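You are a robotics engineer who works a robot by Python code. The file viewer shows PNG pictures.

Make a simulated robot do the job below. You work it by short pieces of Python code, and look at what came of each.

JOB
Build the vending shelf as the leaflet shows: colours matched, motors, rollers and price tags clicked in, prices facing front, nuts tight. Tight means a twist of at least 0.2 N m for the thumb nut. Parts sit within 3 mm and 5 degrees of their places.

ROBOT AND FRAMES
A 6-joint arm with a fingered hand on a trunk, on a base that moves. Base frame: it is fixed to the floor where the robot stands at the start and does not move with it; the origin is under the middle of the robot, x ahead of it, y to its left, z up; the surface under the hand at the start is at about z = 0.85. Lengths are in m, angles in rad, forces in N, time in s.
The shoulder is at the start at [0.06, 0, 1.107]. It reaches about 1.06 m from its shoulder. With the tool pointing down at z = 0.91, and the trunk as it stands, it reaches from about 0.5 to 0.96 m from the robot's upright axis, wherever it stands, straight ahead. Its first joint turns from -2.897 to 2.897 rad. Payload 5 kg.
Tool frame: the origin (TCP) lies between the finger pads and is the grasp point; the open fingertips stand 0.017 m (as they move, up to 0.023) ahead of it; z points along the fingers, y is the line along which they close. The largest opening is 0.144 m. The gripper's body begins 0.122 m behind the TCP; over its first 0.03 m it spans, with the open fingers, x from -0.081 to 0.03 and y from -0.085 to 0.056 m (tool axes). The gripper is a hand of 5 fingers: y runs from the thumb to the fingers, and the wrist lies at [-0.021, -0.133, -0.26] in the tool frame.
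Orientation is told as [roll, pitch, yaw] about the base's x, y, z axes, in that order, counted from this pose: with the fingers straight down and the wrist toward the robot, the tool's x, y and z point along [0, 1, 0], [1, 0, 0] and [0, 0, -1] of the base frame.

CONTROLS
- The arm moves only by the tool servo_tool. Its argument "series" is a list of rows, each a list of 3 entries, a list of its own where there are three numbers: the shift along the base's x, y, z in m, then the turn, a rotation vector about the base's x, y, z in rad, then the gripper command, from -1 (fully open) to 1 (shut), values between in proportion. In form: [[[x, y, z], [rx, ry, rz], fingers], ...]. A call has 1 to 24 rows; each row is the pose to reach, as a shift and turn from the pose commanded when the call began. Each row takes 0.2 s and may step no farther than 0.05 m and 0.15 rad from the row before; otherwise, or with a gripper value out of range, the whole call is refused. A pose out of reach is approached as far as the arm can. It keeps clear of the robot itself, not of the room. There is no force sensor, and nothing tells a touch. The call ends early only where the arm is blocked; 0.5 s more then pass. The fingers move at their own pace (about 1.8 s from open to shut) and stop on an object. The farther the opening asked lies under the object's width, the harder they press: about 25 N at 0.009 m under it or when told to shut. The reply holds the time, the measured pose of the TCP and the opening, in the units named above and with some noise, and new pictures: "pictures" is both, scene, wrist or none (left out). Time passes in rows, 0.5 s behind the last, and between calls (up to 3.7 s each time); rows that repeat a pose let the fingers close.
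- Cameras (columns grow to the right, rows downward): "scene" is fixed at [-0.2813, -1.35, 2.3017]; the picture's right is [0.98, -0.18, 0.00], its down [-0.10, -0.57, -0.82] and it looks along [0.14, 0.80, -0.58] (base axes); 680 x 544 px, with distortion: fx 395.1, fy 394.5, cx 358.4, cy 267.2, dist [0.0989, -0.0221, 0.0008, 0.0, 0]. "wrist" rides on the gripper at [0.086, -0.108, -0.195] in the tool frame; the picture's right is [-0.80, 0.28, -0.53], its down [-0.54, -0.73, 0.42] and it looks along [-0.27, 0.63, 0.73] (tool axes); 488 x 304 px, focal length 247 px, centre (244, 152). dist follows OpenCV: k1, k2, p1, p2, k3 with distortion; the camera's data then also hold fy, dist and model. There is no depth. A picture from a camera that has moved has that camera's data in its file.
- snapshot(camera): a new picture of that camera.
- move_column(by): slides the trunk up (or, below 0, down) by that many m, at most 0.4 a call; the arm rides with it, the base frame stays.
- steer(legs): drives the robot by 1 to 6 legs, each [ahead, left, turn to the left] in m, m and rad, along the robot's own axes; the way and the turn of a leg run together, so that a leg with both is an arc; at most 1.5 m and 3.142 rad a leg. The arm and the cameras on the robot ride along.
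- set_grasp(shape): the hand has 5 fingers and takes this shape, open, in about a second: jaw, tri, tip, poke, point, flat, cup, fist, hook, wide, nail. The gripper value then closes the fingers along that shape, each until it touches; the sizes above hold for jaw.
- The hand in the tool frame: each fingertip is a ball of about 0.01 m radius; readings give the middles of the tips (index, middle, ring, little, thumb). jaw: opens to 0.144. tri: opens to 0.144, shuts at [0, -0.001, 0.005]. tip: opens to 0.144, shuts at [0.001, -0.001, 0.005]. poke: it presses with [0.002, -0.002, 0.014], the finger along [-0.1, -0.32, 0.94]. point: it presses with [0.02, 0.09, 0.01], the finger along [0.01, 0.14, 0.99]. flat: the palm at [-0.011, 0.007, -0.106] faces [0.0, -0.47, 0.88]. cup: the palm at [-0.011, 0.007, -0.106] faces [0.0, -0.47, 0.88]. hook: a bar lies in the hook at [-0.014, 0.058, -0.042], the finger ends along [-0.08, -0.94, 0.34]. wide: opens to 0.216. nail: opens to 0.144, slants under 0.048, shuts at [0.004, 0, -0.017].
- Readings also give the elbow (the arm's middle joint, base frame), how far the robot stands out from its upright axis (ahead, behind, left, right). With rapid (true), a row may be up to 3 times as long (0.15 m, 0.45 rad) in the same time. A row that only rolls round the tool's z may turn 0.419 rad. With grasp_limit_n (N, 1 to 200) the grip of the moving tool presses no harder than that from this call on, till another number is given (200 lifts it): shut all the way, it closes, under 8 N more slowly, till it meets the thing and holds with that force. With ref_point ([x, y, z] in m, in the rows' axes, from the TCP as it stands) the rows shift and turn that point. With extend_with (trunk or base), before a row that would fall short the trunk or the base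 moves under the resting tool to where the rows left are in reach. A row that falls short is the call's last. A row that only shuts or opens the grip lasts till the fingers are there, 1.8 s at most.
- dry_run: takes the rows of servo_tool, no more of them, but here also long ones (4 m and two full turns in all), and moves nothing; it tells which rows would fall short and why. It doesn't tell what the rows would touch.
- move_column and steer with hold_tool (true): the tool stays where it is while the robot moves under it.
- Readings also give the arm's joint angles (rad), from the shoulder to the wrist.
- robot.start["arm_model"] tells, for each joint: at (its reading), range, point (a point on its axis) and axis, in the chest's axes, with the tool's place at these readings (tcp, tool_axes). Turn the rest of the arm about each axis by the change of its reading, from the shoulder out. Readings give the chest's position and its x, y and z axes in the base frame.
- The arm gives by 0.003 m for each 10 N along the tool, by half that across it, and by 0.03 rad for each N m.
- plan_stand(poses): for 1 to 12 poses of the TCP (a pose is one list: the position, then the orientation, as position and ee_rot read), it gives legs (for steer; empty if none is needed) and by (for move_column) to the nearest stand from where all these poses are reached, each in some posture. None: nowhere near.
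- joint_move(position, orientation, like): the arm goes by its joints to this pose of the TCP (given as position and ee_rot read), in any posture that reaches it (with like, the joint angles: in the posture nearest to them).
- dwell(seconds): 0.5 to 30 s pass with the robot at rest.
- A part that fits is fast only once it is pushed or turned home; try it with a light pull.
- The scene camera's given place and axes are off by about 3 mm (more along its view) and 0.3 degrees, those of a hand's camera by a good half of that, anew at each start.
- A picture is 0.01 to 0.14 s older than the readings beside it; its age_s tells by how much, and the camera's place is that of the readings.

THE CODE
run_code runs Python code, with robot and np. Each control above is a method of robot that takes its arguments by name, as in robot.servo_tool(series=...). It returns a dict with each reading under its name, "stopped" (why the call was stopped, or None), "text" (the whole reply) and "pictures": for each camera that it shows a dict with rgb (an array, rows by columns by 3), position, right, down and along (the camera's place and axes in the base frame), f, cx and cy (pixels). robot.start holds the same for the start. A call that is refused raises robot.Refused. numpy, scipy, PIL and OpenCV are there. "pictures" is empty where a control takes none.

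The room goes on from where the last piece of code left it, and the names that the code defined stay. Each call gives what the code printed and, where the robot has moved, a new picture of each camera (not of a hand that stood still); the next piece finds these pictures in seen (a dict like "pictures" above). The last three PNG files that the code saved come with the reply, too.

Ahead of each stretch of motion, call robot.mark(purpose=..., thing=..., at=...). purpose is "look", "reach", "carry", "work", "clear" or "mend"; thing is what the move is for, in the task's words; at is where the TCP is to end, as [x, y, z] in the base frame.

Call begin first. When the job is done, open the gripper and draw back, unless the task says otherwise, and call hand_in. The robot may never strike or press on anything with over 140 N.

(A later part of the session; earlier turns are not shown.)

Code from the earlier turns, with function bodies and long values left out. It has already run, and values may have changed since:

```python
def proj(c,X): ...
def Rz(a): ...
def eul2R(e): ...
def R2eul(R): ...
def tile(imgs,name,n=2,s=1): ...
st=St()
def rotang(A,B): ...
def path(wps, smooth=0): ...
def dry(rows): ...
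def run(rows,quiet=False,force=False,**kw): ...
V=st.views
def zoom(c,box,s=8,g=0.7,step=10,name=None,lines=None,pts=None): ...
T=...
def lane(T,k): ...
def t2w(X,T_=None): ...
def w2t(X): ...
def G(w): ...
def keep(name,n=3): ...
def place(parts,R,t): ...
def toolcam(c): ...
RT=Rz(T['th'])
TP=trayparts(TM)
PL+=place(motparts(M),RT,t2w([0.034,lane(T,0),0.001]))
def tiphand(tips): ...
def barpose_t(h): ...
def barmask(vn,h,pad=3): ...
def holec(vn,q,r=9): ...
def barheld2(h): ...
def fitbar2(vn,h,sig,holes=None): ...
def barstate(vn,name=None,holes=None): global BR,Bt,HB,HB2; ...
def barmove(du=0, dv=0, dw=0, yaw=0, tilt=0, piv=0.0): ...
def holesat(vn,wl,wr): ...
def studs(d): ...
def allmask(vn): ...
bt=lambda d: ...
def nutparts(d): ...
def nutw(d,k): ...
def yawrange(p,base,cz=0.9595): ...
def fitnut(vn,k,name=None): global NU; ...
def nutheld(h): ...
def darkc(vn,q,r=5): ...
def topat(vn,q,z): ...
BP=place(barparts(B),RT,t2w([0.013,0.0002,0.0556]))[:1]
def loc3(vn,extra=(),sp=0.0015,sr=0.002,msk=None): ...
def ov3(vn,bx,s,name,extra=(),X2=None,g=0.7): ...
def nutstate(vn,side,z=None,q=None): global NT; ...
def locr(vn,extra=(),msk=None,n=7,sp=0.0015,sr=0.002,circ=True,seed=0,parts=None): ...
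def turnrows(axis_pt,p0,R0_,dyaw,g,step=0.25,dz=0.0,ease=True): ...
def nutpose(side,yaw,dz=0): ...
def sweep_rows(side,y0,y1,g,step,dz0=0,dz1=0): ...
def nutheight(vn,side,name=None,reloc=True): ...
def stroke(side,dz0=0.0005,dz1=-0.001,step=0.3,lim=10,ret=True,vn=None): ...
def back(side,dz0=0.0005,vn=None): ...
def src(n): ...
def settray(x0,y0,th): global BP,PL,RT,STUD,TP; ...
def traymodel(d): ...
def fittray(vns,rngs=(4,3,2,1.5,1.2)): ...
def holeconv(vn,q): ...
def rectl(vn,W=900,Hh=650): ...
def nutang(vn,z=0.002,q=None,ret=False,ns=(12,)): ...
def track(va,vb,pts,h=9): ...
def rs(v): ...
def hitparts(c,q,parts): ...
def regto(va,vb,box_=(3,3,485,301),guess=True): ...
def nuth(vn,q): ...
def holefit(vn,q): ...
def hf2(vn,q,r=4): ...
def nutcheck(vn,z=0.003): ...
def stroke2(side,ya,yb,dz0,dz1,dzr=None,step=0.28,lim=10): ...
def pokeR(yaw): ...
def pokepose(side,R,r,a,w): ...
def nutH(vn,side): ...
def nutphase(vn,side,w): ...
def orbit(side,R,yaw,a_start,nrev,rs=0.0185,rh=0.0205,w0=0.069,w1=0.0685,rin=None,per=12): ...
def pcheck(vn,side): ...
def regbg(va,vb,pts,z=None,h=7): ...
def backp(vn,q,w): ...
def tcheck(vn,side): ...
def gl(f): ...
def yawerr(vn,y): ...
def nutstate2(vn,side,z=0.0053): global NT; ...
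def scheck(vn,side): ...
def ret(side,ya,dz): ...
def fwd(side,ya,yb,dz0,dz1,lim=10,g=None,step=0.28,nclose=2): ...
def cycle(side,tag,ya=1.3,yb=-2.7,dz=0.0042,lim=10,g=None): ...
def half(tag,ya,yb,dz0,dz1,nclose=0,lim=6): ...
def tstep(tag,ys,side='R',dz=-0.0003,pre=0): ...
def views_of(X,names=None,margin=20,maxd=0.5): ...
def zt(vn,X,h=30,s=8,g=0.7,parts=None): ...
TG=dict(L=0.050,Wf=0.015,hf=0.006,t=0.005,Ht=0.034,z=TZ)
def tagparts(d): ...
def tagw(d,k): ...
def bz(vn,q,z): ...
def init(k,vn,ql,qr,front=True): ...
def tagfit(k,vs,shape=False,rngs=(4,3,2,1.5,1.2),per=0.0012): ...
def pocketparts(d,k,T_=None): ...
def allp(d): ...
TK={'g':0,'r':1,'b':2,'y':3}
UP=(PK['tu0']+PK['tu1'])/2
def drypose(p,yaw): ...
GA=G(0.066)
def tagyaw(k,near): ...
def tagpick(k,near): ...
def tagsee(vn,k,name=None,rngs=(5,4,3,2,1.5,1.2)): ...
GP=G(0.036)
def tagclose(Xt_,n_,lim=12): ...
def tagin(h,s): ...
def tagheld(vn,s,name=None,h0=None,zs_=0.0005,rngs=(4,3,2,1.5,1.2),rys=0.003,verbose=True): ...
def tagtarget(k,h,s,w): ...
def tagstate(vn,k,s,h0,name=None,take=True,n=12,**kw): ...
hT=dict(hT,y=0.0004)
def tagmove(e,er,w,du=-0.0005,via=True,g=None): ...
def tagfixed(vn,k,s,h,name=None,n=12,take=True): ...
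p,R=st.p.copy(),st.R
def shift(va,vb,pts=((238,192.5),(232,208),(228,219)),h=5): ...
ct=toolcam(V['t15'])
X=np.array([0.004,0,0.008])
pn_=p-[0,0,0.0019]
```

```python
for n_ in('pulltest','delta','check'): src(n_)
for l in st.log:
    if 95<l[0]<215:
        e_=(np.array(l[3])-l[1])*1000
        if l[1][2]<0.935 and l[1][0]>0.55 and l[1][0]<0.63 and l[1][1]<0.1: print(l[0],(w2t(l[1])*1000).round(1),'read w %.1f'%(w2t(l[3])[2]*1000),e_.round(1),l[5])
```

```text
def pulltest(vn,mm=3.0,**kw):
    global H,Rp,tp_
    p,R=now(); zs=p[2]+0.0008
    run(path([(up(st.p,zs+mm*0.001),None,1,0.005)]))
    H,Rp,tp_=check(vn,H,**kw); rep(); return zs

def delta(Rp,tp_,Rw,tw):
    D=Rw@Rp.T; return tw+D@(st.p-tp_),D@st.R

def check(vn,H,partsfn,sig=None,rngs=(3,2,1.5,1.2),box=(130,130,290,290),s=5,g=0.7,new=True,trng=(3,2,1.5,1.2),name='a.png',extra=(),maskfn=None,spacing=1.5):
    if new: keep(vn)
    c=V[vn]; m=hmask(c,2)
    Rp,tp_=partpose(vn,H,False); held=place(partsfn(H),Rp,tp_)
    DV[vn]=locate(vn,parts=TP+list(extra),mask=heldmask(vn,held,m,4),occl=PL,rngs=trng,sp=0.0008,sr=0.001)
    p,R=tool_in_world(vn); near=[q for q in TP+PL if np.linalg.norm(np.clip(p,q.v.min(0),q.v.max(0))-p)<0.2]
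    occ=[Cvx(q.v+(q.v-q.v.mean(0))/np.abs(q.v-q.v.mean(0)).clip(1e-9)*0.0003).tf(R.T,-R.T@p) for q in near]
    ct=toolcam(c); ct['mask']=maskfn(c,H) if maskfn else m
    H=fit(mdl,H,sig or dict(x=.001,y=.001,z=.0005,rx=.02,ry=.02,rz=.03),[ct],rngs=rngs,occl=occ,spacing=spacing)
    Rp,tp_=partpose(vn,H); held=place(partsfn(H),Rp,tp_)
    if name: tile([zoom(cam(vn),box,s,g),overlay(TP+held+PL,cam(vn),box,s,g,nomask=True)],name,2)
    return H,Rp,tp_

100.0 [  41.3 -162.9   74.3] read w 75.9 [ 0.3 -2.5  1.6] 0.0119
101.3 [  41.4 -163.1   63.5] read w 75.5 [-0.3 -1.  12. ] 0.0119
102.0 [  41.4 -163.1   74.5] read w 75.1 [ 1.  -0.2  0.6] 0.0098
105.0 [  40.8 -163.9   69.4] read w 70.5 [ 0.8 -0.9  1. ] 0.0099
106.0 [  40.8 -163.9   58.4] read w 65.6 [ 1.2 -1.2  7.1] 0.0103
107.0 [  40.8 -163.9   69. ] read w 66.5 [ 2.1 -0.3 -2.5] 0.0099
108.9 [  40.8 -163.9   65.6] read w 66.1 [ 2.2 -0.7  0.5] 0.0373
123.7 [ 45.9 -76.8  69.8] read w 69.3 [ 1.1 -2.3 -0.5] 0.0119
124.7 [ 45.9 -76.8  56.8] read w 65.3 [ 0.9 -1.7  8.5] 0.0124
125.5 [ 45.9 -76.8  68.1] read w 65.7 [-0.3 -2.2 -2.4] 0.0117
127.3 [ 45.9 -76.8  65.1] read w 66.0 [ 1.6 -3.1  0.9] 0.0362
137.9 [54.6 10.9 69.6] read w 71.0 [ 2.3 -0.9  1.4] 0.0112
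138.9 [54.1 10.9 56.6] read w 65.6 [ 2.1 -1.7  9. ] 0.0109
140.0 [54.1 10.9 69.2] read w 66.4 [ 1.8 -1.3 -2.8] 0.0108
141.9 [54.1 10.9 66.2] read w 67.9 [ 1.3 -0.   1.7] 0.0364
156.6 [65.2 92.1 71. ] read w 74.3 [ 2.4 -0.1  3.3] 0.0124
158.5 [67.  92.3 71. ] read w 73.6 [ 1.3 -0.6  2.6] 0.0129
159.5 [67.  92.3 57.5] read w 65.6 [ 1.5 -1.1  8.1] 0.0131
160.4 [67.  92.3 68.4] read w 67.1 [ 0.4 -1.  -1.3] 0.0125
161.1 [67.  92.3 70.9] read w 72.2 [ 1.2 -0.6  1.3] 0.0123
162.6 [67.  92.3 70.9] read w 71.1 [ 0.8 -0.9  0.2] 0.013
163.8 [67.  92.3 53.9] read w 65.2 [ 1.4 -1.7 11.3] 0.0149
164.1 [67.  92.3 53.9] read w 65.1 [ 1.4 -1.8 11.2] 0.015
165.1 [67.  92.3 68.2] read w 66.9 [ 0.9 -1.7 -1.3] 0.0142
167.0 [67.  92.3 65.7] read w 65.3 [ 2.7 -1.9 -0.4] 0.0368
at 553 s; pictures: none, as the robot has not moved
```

```python
robot.mark(purpose='mend',thing='red price tag',at=[float(x) for x in pn_])
run([(pn_+[0,0,0.0045],R,GP),(pn_+[0,0,0.0105],R,GP),(pn_+[0,0,0.0105],R,GP),(pn_+[0,0,0.005],R,GP),(pn_+[0,0,-0.0012],R,GP)],grasp_limit_n=25)
def tagw_(vn,k,s,h,ref,n=10):
    e,er=tagfixed(vn,k,s,h,None,n=n); sh=shift(ref,vn).mean(0); ct=toolcam(V[vn]); X=np.array([0.004,0,0.008])
    J=np.array([(proj(ct,X+np.eye(3)[i]*0.001)-proj(ct,X)) for i in(0,2)]).T; dx,dz=np.linalg.solve(J,sh)
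    print('   shift',sh.round(2),'in-hand dx %.1f dz %.1f -> foot w %.1f u %.1f'%(dx,dz,e[2]*1000-dz,e[0]*1000-dx*s))
tagw_('t18','r',1,hT,'t15')
run([(pn_+[0,0,-0.004],R,GP),(pn_+[0,0,-0.0075],R,GP)]); tagw_('t19','r',1,hT,'t15')
run([(pn_+[0,0,-0.011],R,GP),(pn_+[0,0,-0.0145],R,GP)]); tagw_('t20','r',1,hT,'t15')
tile([zoom(V[v],(195,170,265,245),8,0.55) for v in('t18','t19','t20')],'t20z.png',3)
```

```text
t 554.7 pos [0.301, 0.0291, 0.8929] err mm [2.4 0.2 0.5] rot err [-0.    -0.001 -0.001] w 0.0437 stopped None
locate 508 [286, 285, 285, 285, 285, 285, 285, 234, 234, 163] [-0.8 -0.6  0.6  2.6 -0.   0.8]
foot - pocket (u,v,w) [-0.1 -0.5 -0.1] rot [11.  0. -7.] true-cmd [ 1.6  0.9 -0. ] tips [[-0.1, 31.4, 5.5], [-1.4, -32.7, 4.6]]
   shift [ 0.72 -0.03] in-hand dx -0.4 dz -0.8 -> foot w 0.7 u 0.2
t 555.5 pos [0.2999, 0.0294, 0.8914] err mm [1.3 0.5 5.3] rot err [ 0.001 -0.002 -0.005] w 0.0438 stopped None
locate 475 [268, 268, 268, 267, 267, 202, 202, 148, 129, 119] [ 0.1  0.2  1.2  3.2 -0.4  0.2]
foot - pocket (u,v,w) [ 0.  -0.4 -1.7] rot [10. -3. -9.] true-cmd [1.6 1.  4.7] tips [[-0.1, 31.4, 5.5], [-1.3, -31.7, 3.8]]
   shift [ 1.43 -0.44] in-hand dx -0.3 dz -2.2 -> foot w 0.5 u 0.4
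t 556.4 pos [0.3015, 0.0294, 0.8873] err mm [2.9 0.5 8.2] rot err [ 0.001 -0.004 -0.005] w 0.0449 stopped None
locate 401 [219, 218, 218, 218, 217, 217, 217, 137, 136, 123] [ 0.8 -0.3  0.6  2.6 -0.4 -1.3]
foot - pocket (u,v,w) [ 0.1 -0.1 -6.4] rot [12. -5. -9.] true-cmd [1.6 1.2 6.9] tips [[0.1, 32.3, 4.9], [-1.4, -33.4, 4.6]]
   shift [ 3.92 -1.47] in-hand dx -0.6 dz -6.6 -> foot w 0.1 u 0.7
at 556 s; pictures: scene, wrist, t20z.png
```

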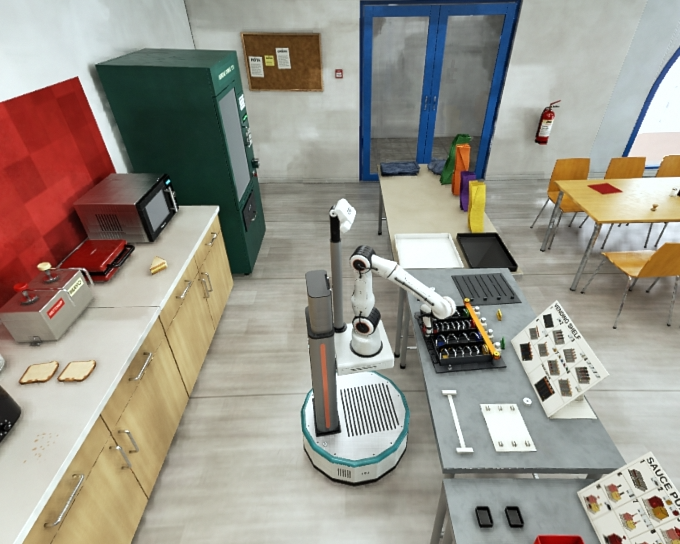

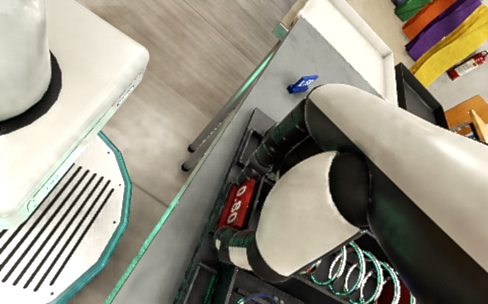

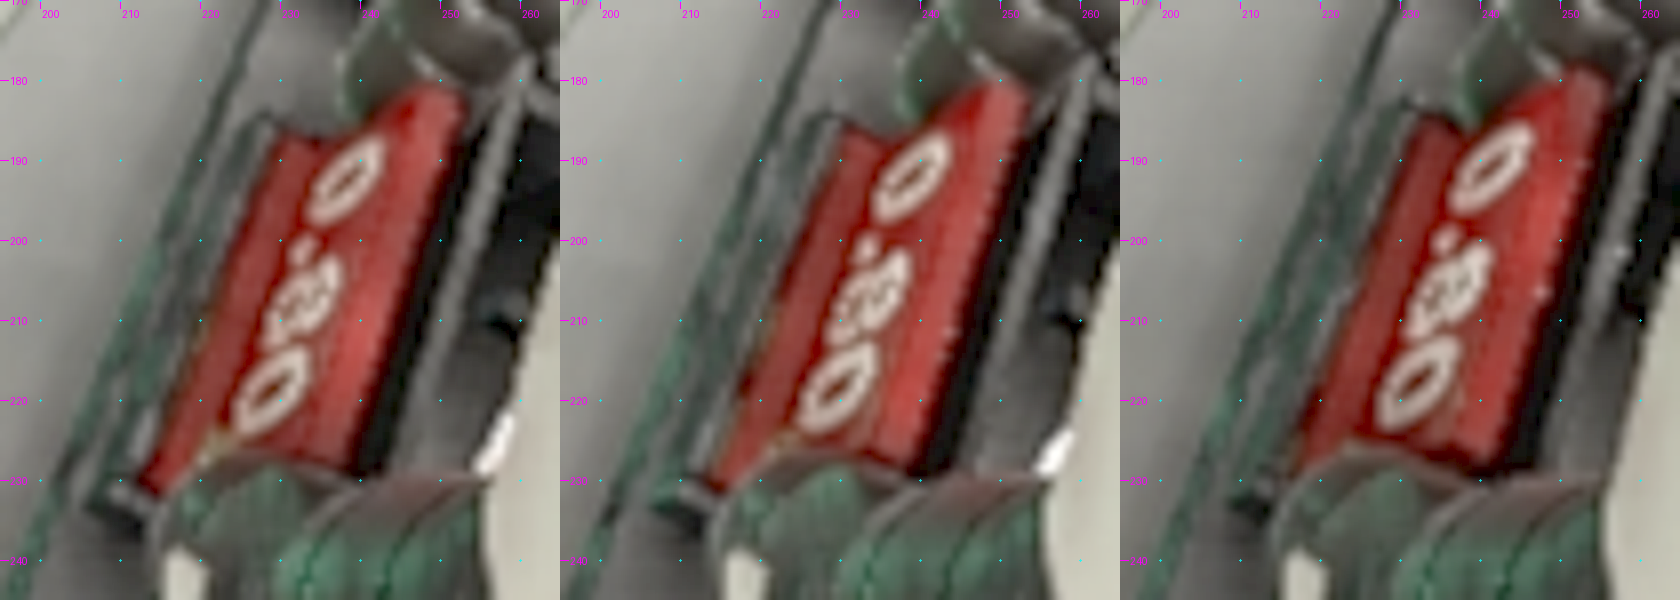

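```python
robot.mark(purpose='work',thing='red price tag',at=[float(x) for x in pn_])
run([(pn_+[0,0,-0.0095],R,GP),(pn_+[0,0,-0.006],R,GP)],grasp_limit_n=25,quiet=True)
run([(pn_+[0,0,-0.006],R,GP)]*2,grasp_limit_n=1); tagw_('t21','r',1,hT,'t15')
run([(pn_+[0,0,-0.003],R,GP),(pn_+[0,0,0.0],R,GP)],grasp_limit_n=1); tagw_('t22','r',1,hT,'t15')
tile([zoom(V[v],(195,170,265,245),8,0.55) for v in('t21','t22')],'t22z.png',3)
```

```text
t 558.2 pos [0.2996, 0.0295, 0.889] err mm [1.  0.6 1.4] rot err [ 0.002 -0.    -0.002] w 0.0454 stopped None
locate 442 [250, 250, 250, 250, 250, 249, 249, 249, 197, 159] [-0.1 -0.9  0.4  2.3  0.2  0.3]
foot - pocket (u,v,w) [-0.2  0.1 -4.3] rot [11. -0. -7.] true-cmd [1.4 1.5 0.6] tips [[-0.8, 33.7, 5.5], [0.2, -34.6, 3.7]]
   shift [ 2.76 -0.52] in-hand dx -1.0 dz -3.7 -> foot w -0.5 u 0.7
t 559.1 pos [0.2994, 0.0287, 0.8938] err mm [ 0.8 -0.2  0.2] rot err [ 0.002 -0.    -0.002] w 0.048 stopped None
locate 505 [283, 282, 282, 282, 282, 282, 282, 235, 233, 161] [-0.4 -0.2 -0.6  2.7 -0.7 -0.1]
foot - pocket (u,v,w) [-0.1 -0.1  0.3] rot [11.  0. -7.] true-cmd [ 1.6  1.3 -0.8] tips [[0.0, 34.5, 5.8], [0.5, -34.9, 4.5]]
   shift [0.27 0.52] in-hand dx -0.7 dz 0.6 -> foot w -0.3 u 0.6
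at 559 s; pictures: scene, wrist, t22z.png
```

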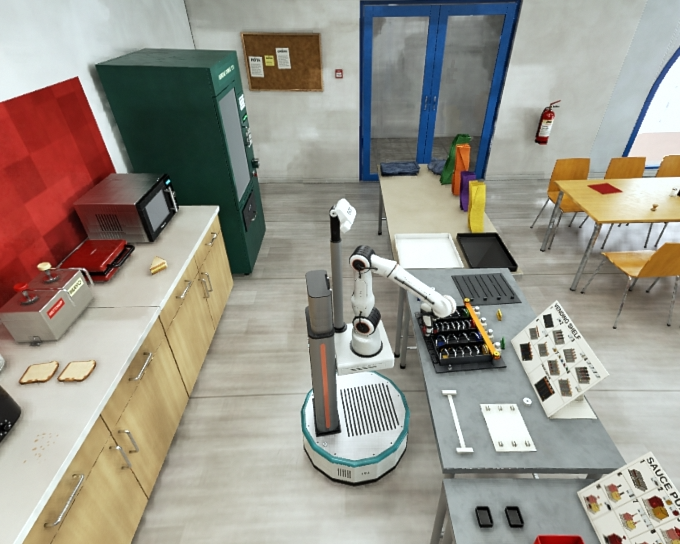

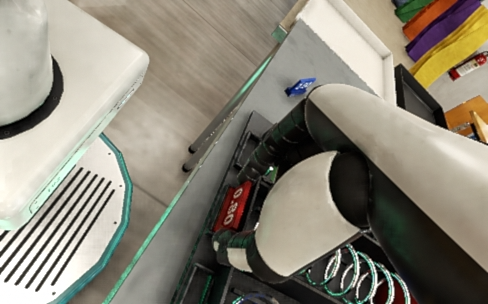

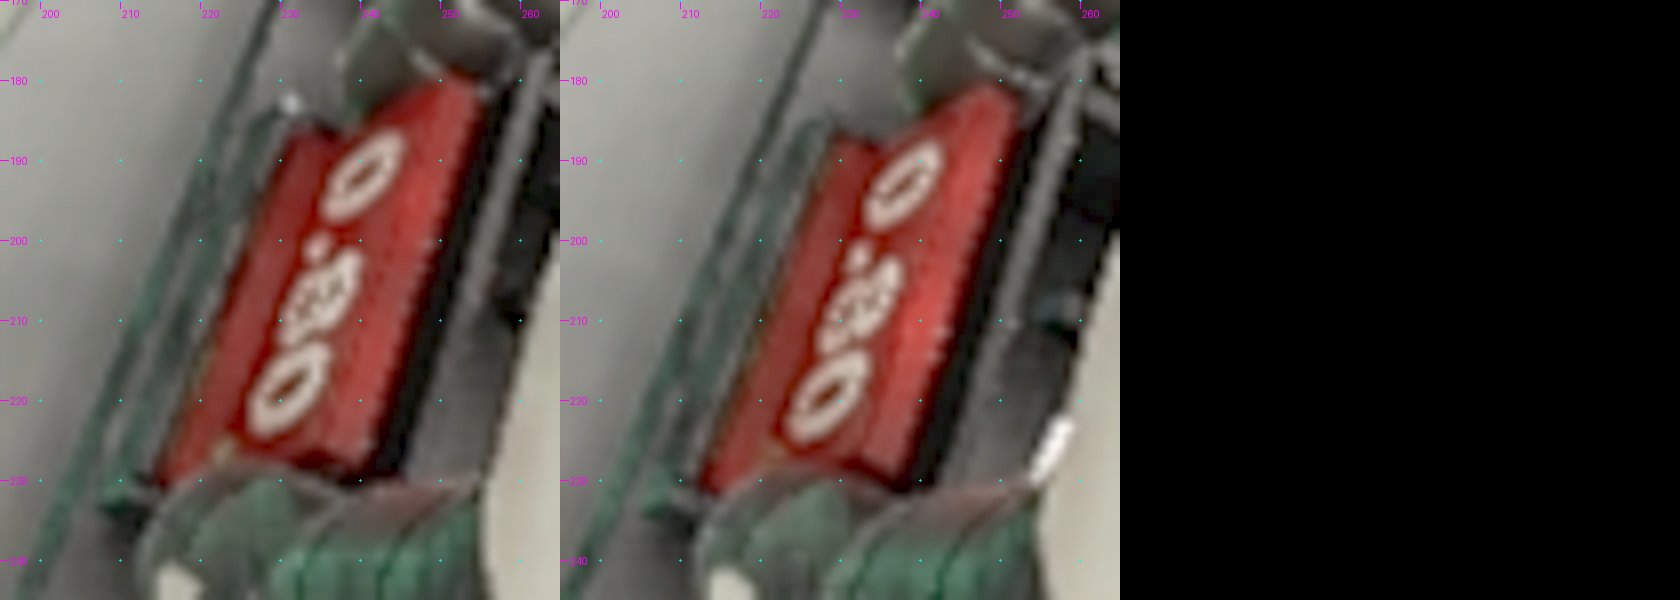

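```python
run([(pn_+[0,0,0.0],R,GP)]*4,grasp_limit_n=2); print(np.array(st.r['fingertips'])[[0,4]]); keep('t23')
run([(pn_+[0,0,0.002],R,GP),(pn_+[0,0,0.0038],R,GP)],grasp_limit_n=2); tagw_('t24','r',1,hT,'t15'); print(shift('t15','t23').mean(0))
tile([zoom(V[v],(195,170,265,245),8,0.55) for v in('t22','t23','t24')],'t24z.png',3)
```

```text
t 560.0 pos [0.2993, 0.0287, 0.8942] err mm [ 0.7 -0.2  0.6] rot err [ 0.002 -0.    -0.002] w 0.0439 stopped None
[[ 0.      0.0345  0.0058]
 [ 0.0002 -0.0344  0.0043]]
t 560.7 pos [0.2998, 0.0281, 0.8969] err mm [ 1.2 -0.8 -0.5] rot err [-0.    -0.002 -0.002] w 0.0434 stopped None
locate 489 [282, 282, 282, 282, 281, 281, 281, 168, 166, 166] [ 0.5 -0.1 -0.1  3.3 -0.1 -1.6]
foot - pocket (u,v,w) [-0.5  0.2  3.3] rot [ 9. -2. -7.] true-cmd [ 1.1  1.6 -1.6] tips [[0.2, 32.7, 5.9], [0.2, -34.4, 4.3]]
   shift [-1.03  1.87] in-hand dx -1.4 dz 4.3 -> foot w -1.0 u 0.9
[0.08   0.6933]
at 561 s; pictures: scene, wrist, t24z.png
```

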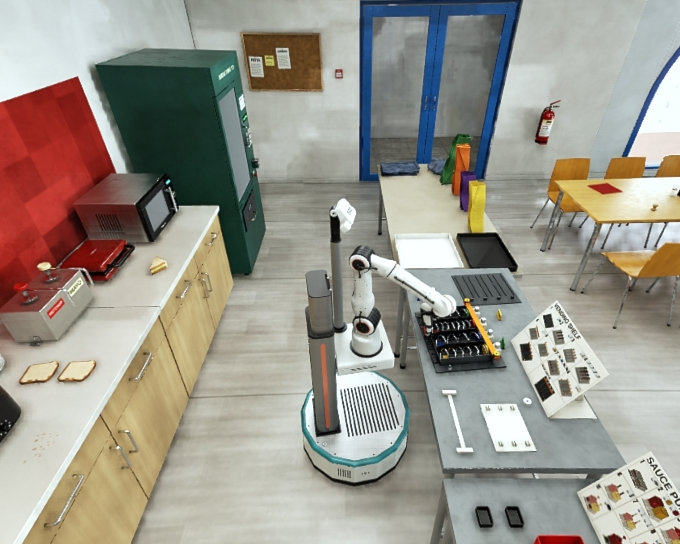

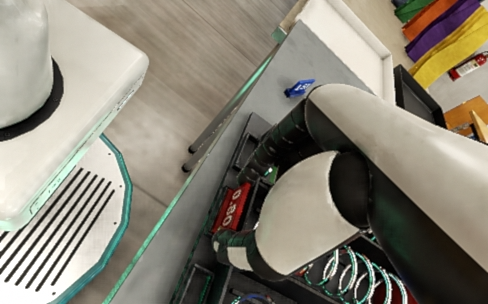

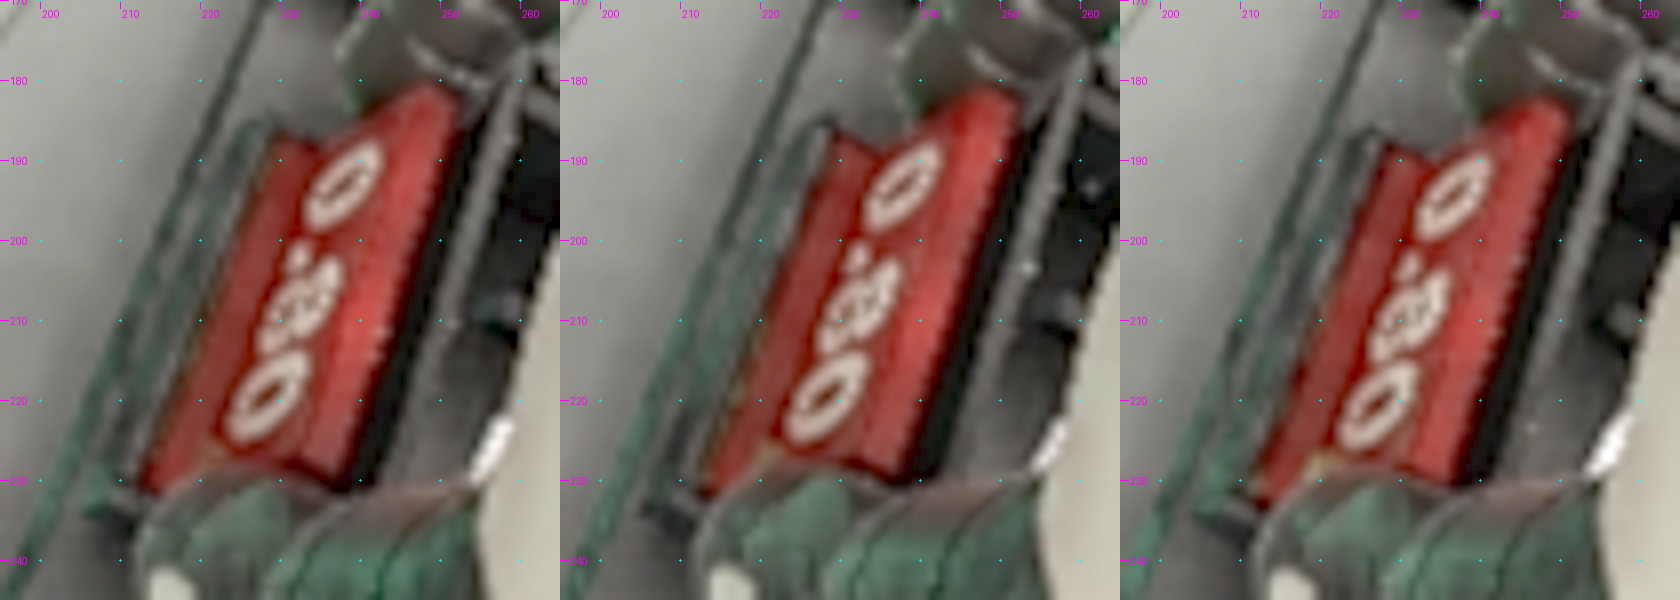

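```python
run([(pn_+[0,0,0.0038],R,GP),(pn_+[0,0,0.0065],R,GP)],grasp_limit_n=2); tagw_('t25','r',1,hT,'t15')
tile([zoom(V[v],(195,170,265,245),8,0.55) for v in('t24','t25')],'t25z.png',2)
```

```text
t 561.4 pos [0.3009, 0.0296, 0.8991] err mm [ 2.3  0.7 -1. ] rot err [ 0.002 -0.    -0.002] w 0.0437 stopped None
locate 530 [287, 287, 254, 253, 253, 253, 250, 223, 223, 115] [-0.9  0.3 -0.   3.   0.2  1.1]
foot - pocket (u,v,w) [-0.4  0.4  6.4] rot [10.  1. -7.] true-cmd [ 1.3  1.8 -1.3] tips [[0.2, 32.7, 5.9], [0.2, -34.4, 4.3]]
   shift [-2.78  2.72] in-hand dx -1.3 dz 7.6 -> foot w -1.2 u 1.0
at 561 s; pictures: scene, wrist, t25z.png
```

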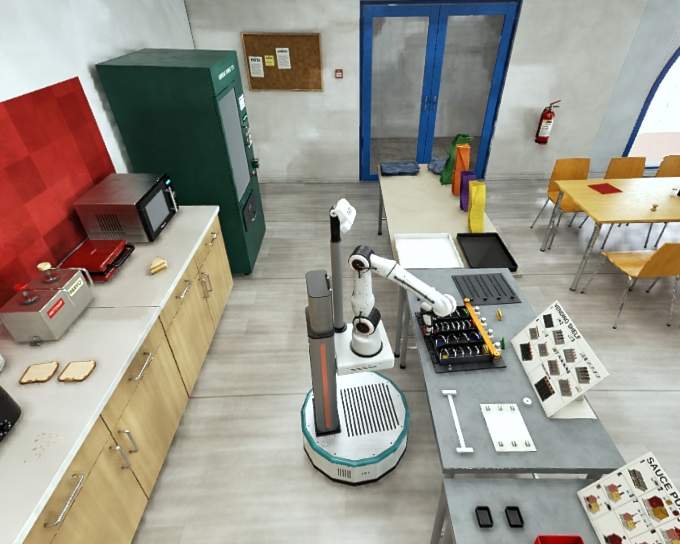

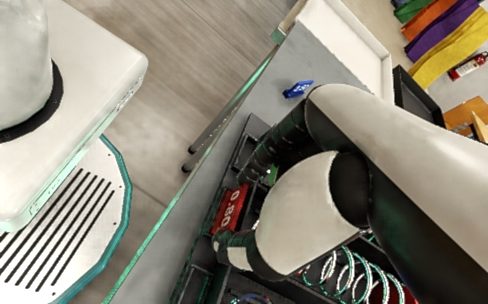

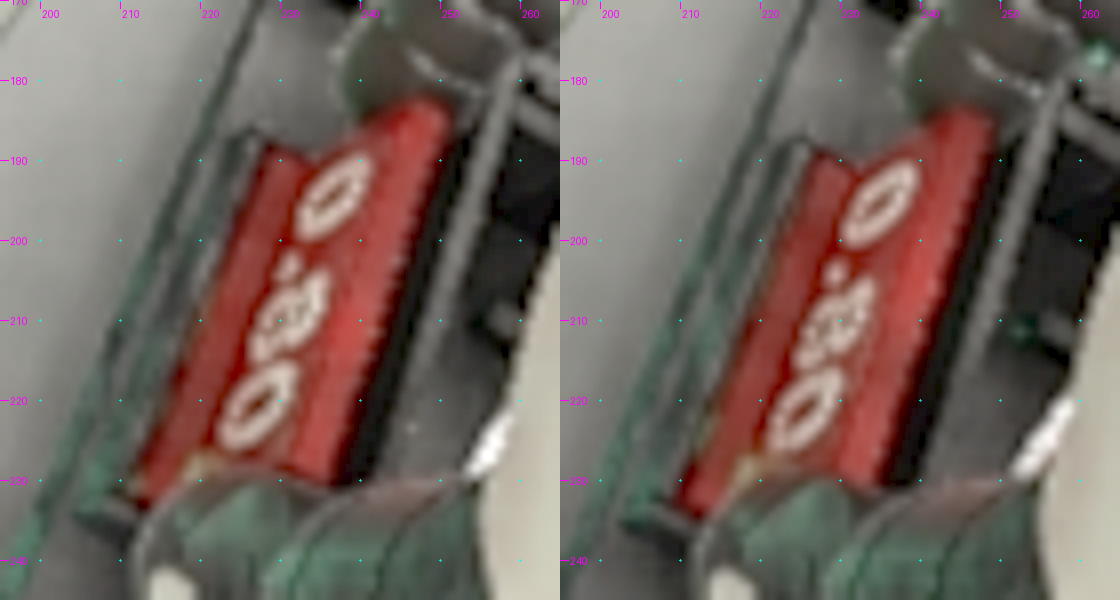

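```python
def tagplaced(k): return place(tagparts(TG),RT@Rz(np.pi),t2w([UP,lane(T,TK[k]),0]))
TAGS=tagplaced('r')
def YW(y): return eul2R([0,0,y])
def run2(rows,**kw):
    # splits at half a turn so that the dry run can judge each part
    n=len(rows)
    if n<=24 and rotang(st.R,rows[n//2][1])+rotang(rows[n//2][1],rows[-1][1])<3.0: return run(rows,**kw)
    if n<=24:
        assert dry(rows[:n*3//4]); return run(rows,force=True,**kw)
    run(rows[:n//2],**kw); return run(rows[n//2:],**kw)
pg,Rg=tagpick('g',-1.92); print(pg,R2eul(Rg))
p=st.p.copy(); G60=G(0.062)
robot.mark(purpose='clear',thing='red price tag',at=[float(x) for x in p+[0,0,0.04]])
run([(p,R,G60),(p+[0,0,0.015],R,G60),(p+[0,0,0.04],R,G60)],grasp_limit_n=12)
rows=path([(np.array([0.34,0.02,0.975]),YW(1.25),GA,0.04,0.145),(np.array([0.48,-0.02,0.99]),YW(0.4),GA,0.04,0.145),(np.array([0.58,-0.07,0.99]),YW(-0.9),GA,0.04,0.145),(pg+[-0.003,0,0.08],YW(-1.75),GA,0.04,0.145),(pg+[0,0,0.036],Rg,GA,0.02,0.1)],1)
print(len(rows)); robot.mark(purpose='reach',thing='green price tag',at=[float(x) for x in pg])
run2(rows)
d,Xt_,n_=tagsee('t30','g','t30.png')
hp=tiphand(st.r['fingertips']); Pw=pg+hp[:,:3]@Rg.T
def mind(Pw,rad,parts):
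    o=[]
    for q_ in parts:
        v=w2t(q_.v); lo,hi=v.min(0),v.max(0); X=w2t(Pw); o.append((np.linalg.norm(np.maximum(np.maximum(lo-X,X-hi),0),axis=1)-rad).min())
    return min(o)
print('clear of tray parts %.1f mm'%(mind(Pw,hp[:,3],TP+PL+BP)*1000))
```

```text
[ 0.6498 -0.0986  0.8808] [ 0.      0.     -1.9234]
t 563.3 pos [0.3001, 0.0318, 0.9418] err mm [1.5 2.9 1.7] rot err [-0.001 -0.004 -0.001] w 0.0629 stopped None
26
t 566.9 pos [0.5368, -0.0477, 0.9903] err mm [1.2 0.1 0.3] rot err [-0.003 -0.001 -0.002] w 0.0661 stopped None
t 570.0 pos [0.651, -0.0971, 0.9147] err mm [ 1.2  1.5 -2.1] rot err [-0.005 -0.    -0.003] w 0.0661 stopped None
n [185] med res 0.26 gx=650.3(0.1) gy=-98.9(0.1) ga=-361.3(5.0)
grip point in tool [ 1.1  4.1 39.8] normal in tool [1.    0.004 0.002] tips [[-0.9, 43.5, 5.6], [-0.3, -44.3, 4.6]] off [ 0.9  4.1 -0.7]
clear of tray parts 21.7 mm
at 570 s; pictures: scene, wrist, t30.png
```

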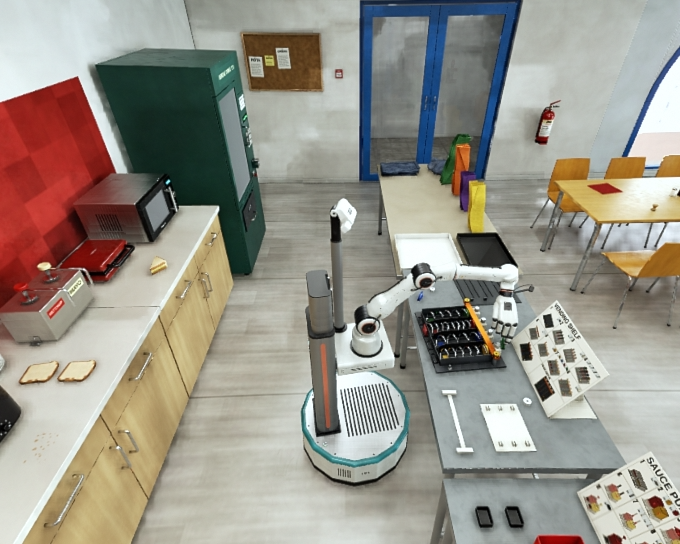

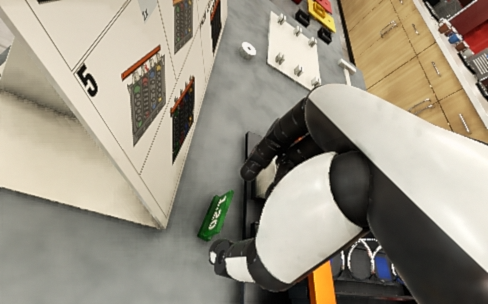

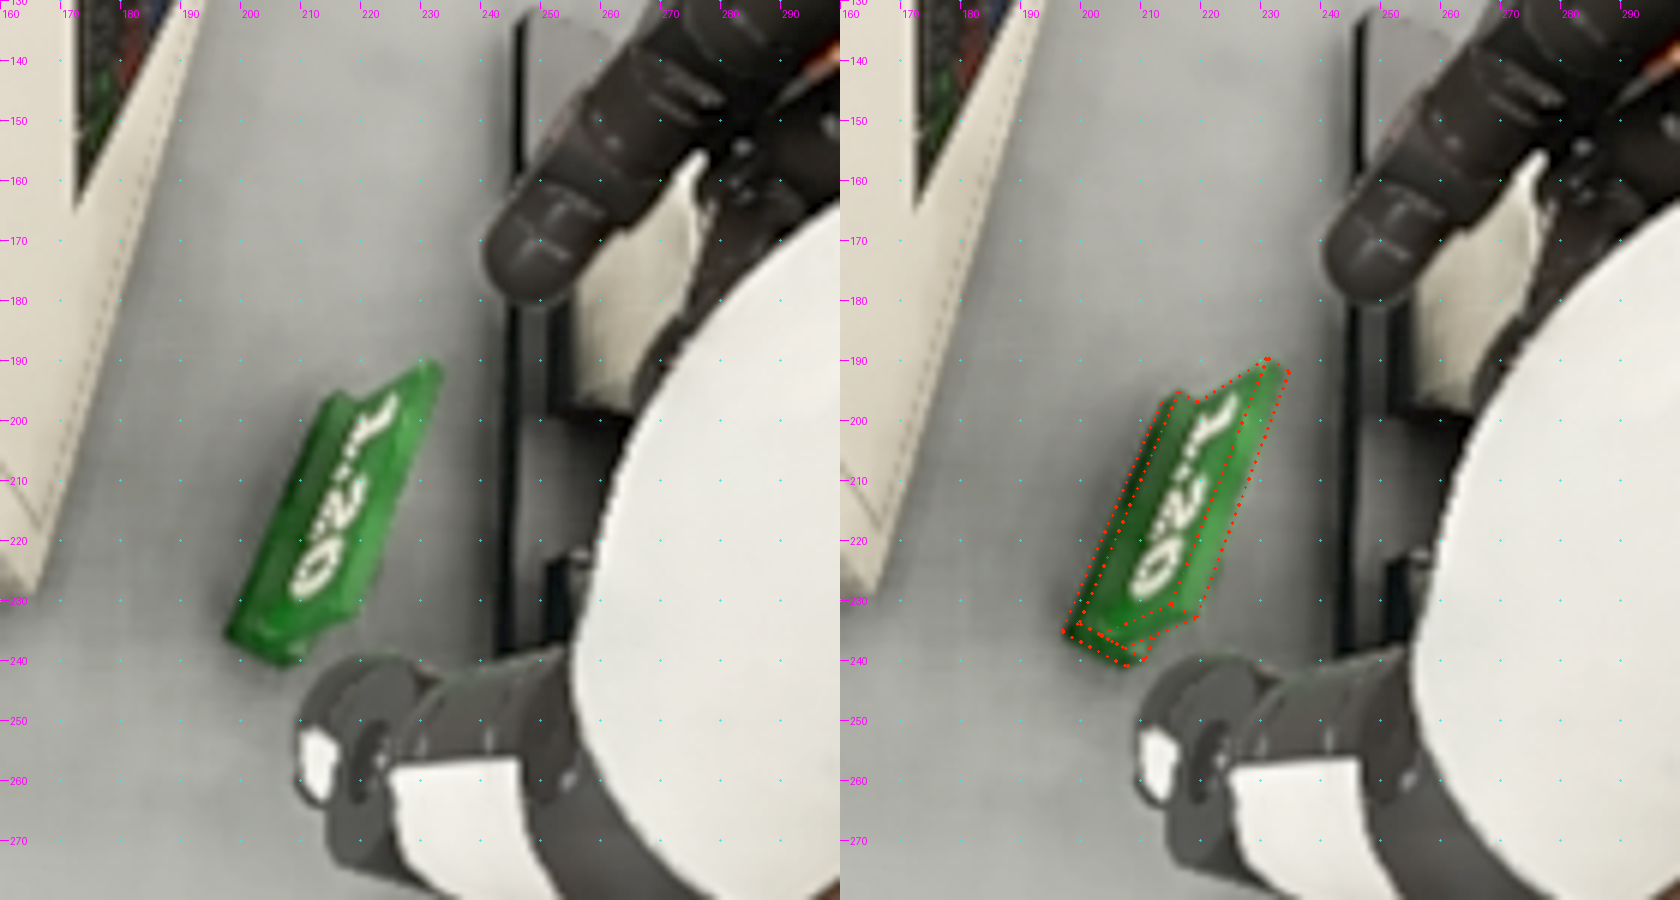

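```python
TIPC=np.array([-0.0003,0,0.0045])
p,R=tagclose(Xt_,n_); keep('t31')
robot.mark(purpose='carry',thing='green price tag',at=[float(x) for x in t2w([UP,lane(T,0),0.032])])
run(path([(p+[0,0,0.006],R,GP),(p+[0,0,0.04],R,GP,0.02)])); keep('t32')
h11=tagheld('t31',1); hT=tagheld('t32',1,'t32.png'); print(V['t32']['tips'])
```

```text
t 572.6 pos [0.6495, -0.1013, 0.8802] err mm [-0.1  1.7 -0.8] rot err [-0.006  0.001  0.002] w 0.0482 stopped None
t 573.6 pos [0.6506, -0.1033, 0.9194] err mm [ 1.  -0.3 -1.6] rot err [-0.004  0.     0.002] w 0.0482 stopped None
n [175] med res 0.19 x=0.3(0.2) y=1.7(0.5) z=4.4(0.5) rx=-4.7(13.8) ry=0.3(2.8) rz=-6.6(7.2) e=-0.2(0.1)
n [200] med res 0.10 x=0.2(0.2) y=1.1(0.4) z=4.4(0.5) rx=-21.4(13.1) ry=0.0(2.6) rz=-2.0(6.2) e=-0.1(0.1)
[[0.0006, 0.0328, 0.0049], [-0.0125, -0.0025, -0.0835], [-0.0363, -0.0066, -0.0915], [-0.0519, -0.008, -0.1001], [0.0011, -0.0325, 0.0042]]
at 574 s; pictures: scene, wrist, t32.png
```

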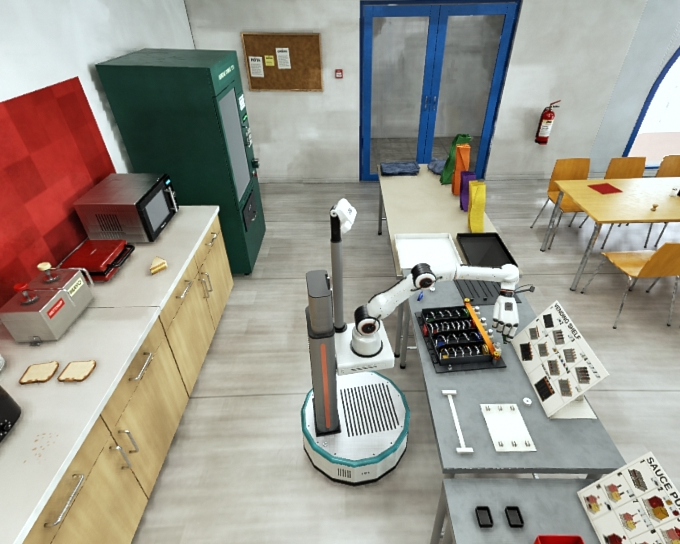

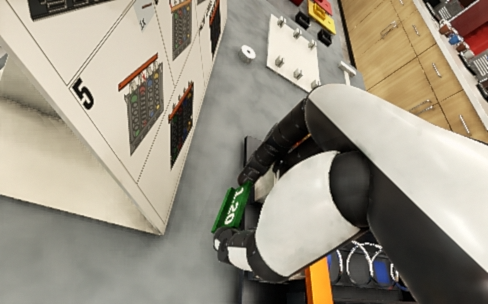

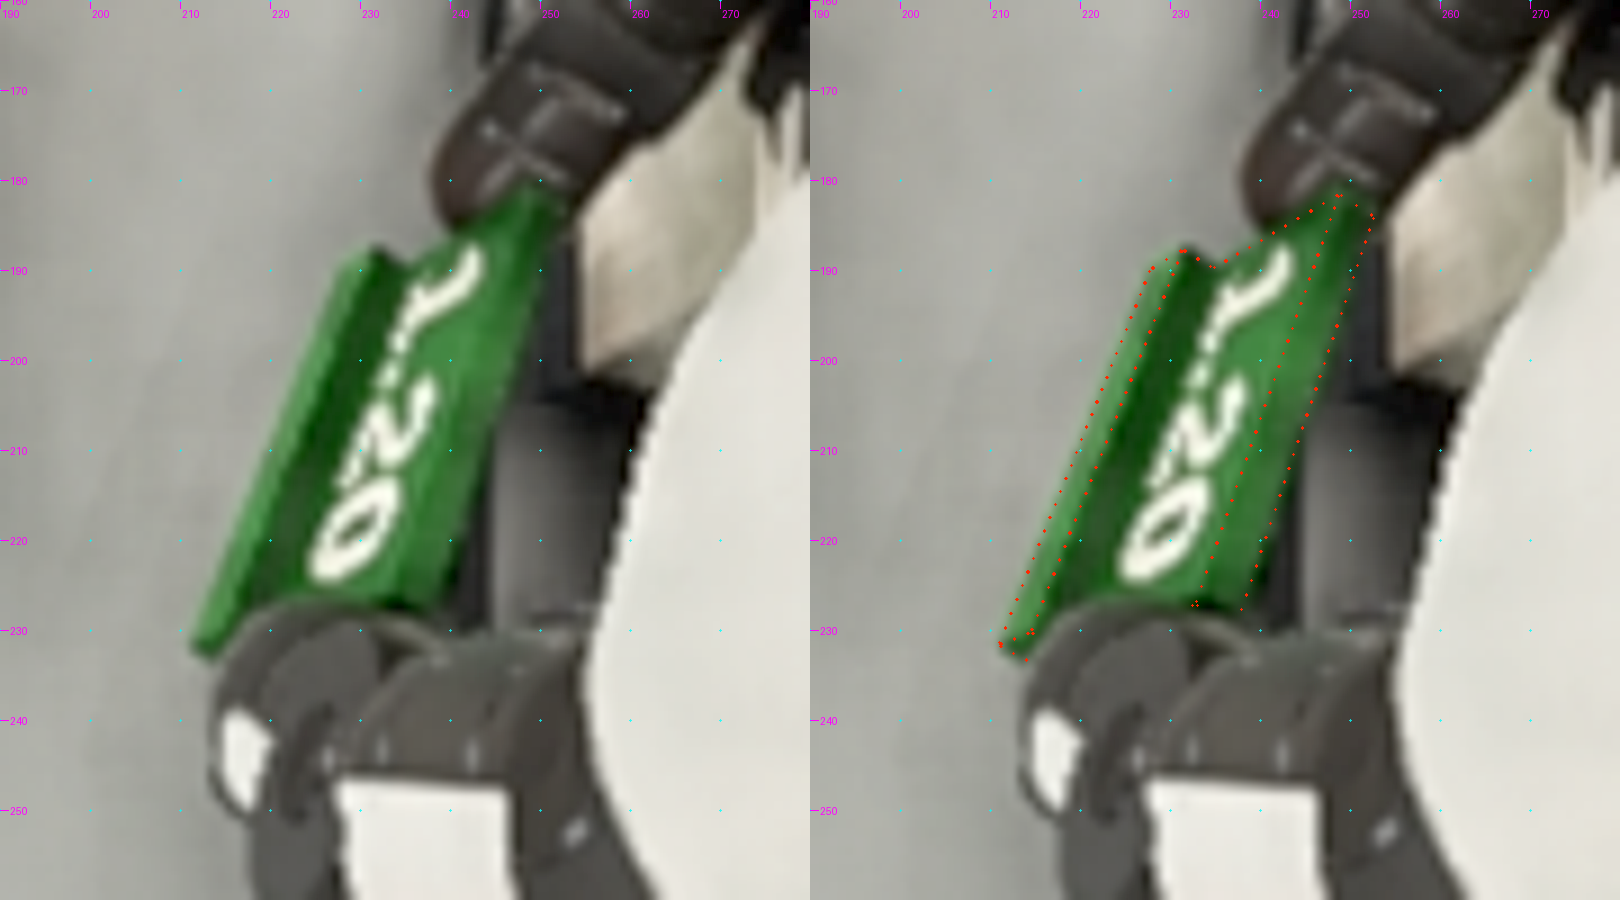

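```python
hT=dict(hT,y=0.0009,rx=-0.005)
FEt=RT@np.array([0.0014,0.0012,-0.0008])
pt,Rt=tagtarget('g',hT,1,0.0185); pt=pt-FEt
rows=path([(st.p+[-0.003,0.003,0.055],YW(-1.75),GP,0.03,0.145),(np.array([0.59,-0.04,0.995]),YW(-0.9),GP,0.04,0.145),(np.array([0.48,0.05,0.995]),YW(0.4),GP,0.04,0.145),(pt+[0.03,-0.005,0.072],YW(1.35),GP,0.04,0.145),(pt+[0,0,0.035],Rt,GP,0.03),(pt,Rt,GP,0.018)],1)
print(len(rows)); run2(rows)
e,er=tagfixed('t33','g',1,hT,'t33.png',n=16); print(shift('t32','t33').mean(0))
```

```text
28
t 576.9 pos [0.5185, 0.0191, 0.9948] err mm [ 1.8 -0.9 -0.2] rot err [-0.004 -0.005  0.002] w 0.0481 stopped None
t 580.6 pos [0.3041, 0.1133, 0.9116] err mm [ 2.3 -0.4  0.1] rot err [ 0.007 -0.001 -0.002] w 0.0477 stopped None
locate 453 [209, 209, 209, 208, 208, 208, 208, 207, 207, 207, 207, 204, 187, 181, 174, 141] [ 0.4  0.1 -1.1  1.7 -1.  -1. ]
foot - pocket (u,v,w) [ 0.6  0.  18. ] rot [12. -2. -2.] true-cmd [ 1.9  1.  -1.3] tips [[0.6, 32.8, 4.9], [-1.1, -33.7, 4.3]]
[-4.8833 12.78  ]
at 581 s; pictures: scene, wrist, t33.png
```

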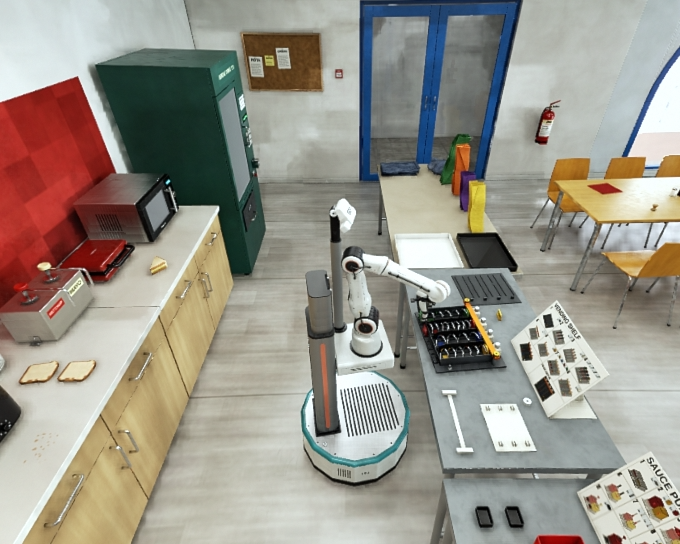

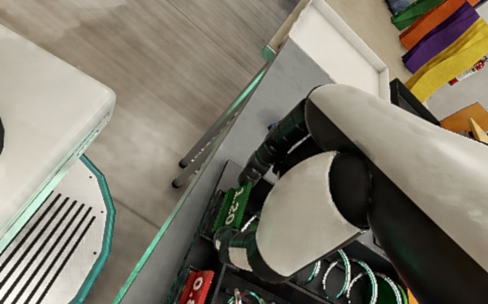

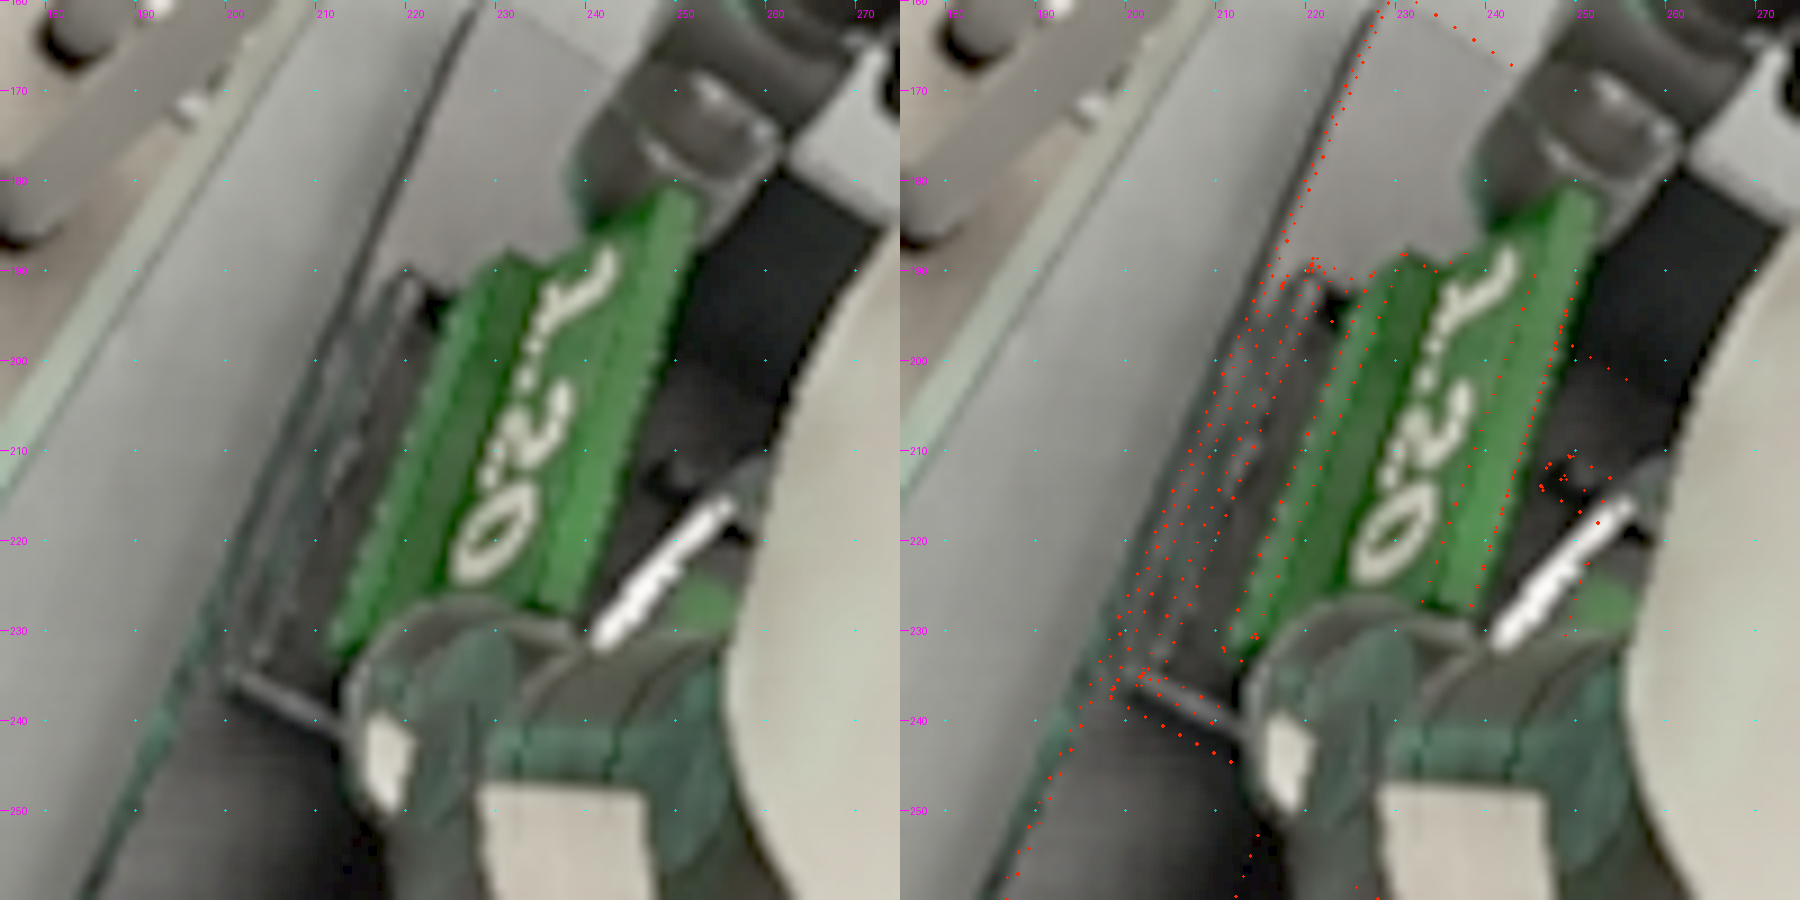

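```python
hT=dict(hT,x=hT['x']-0.0005); e[0]+=0.0005
def tagdown(e,er,du=-0.0003):
    R=Rz(-er[2]*0.8)@st.R; p=st.p-RT@(e-[du,0,0])   # pose for the foot on the floor
    run([(p+[0,0,w],R,GP) for w in (0.0135,0.0095,0.006,0.0028)]); return p,R
pn_,R=tagdown(e,er); e,er=tagfixed('t34','g',1,hT,'t34.png',n=16); print(shift('t33','t34'))
```

```text
t 581.7 pos [0.3016, 0.1135, 0.8969] err mm [ 1.2 -0.3  0.6] rot err [ 0.007 -0.001 -0.004] w 0.0477 stopped None
locate 399 [210, 209, 209, 209, 209, 209, 209, 209, 209, 209, 209, 209, 185, 177, 164, 133] [-0.1  0.2 -0.7  1.3 -2.5  0.7]
foot - pocket (u,v,w) [-0.4  0.2  3.2] rot [15. -2. -3.] true-cmd [ 1.8  1.1 -0.9] tips [[0.6, 32.8, 4.9], [-1.1, -33.7, 4.3]]
[[ 0.29 -0.06]
 [ 0.15 -0.07]
 [ 0.25 -0.11]]
at 582 s; pictures: scene, wrist, t34.png
```

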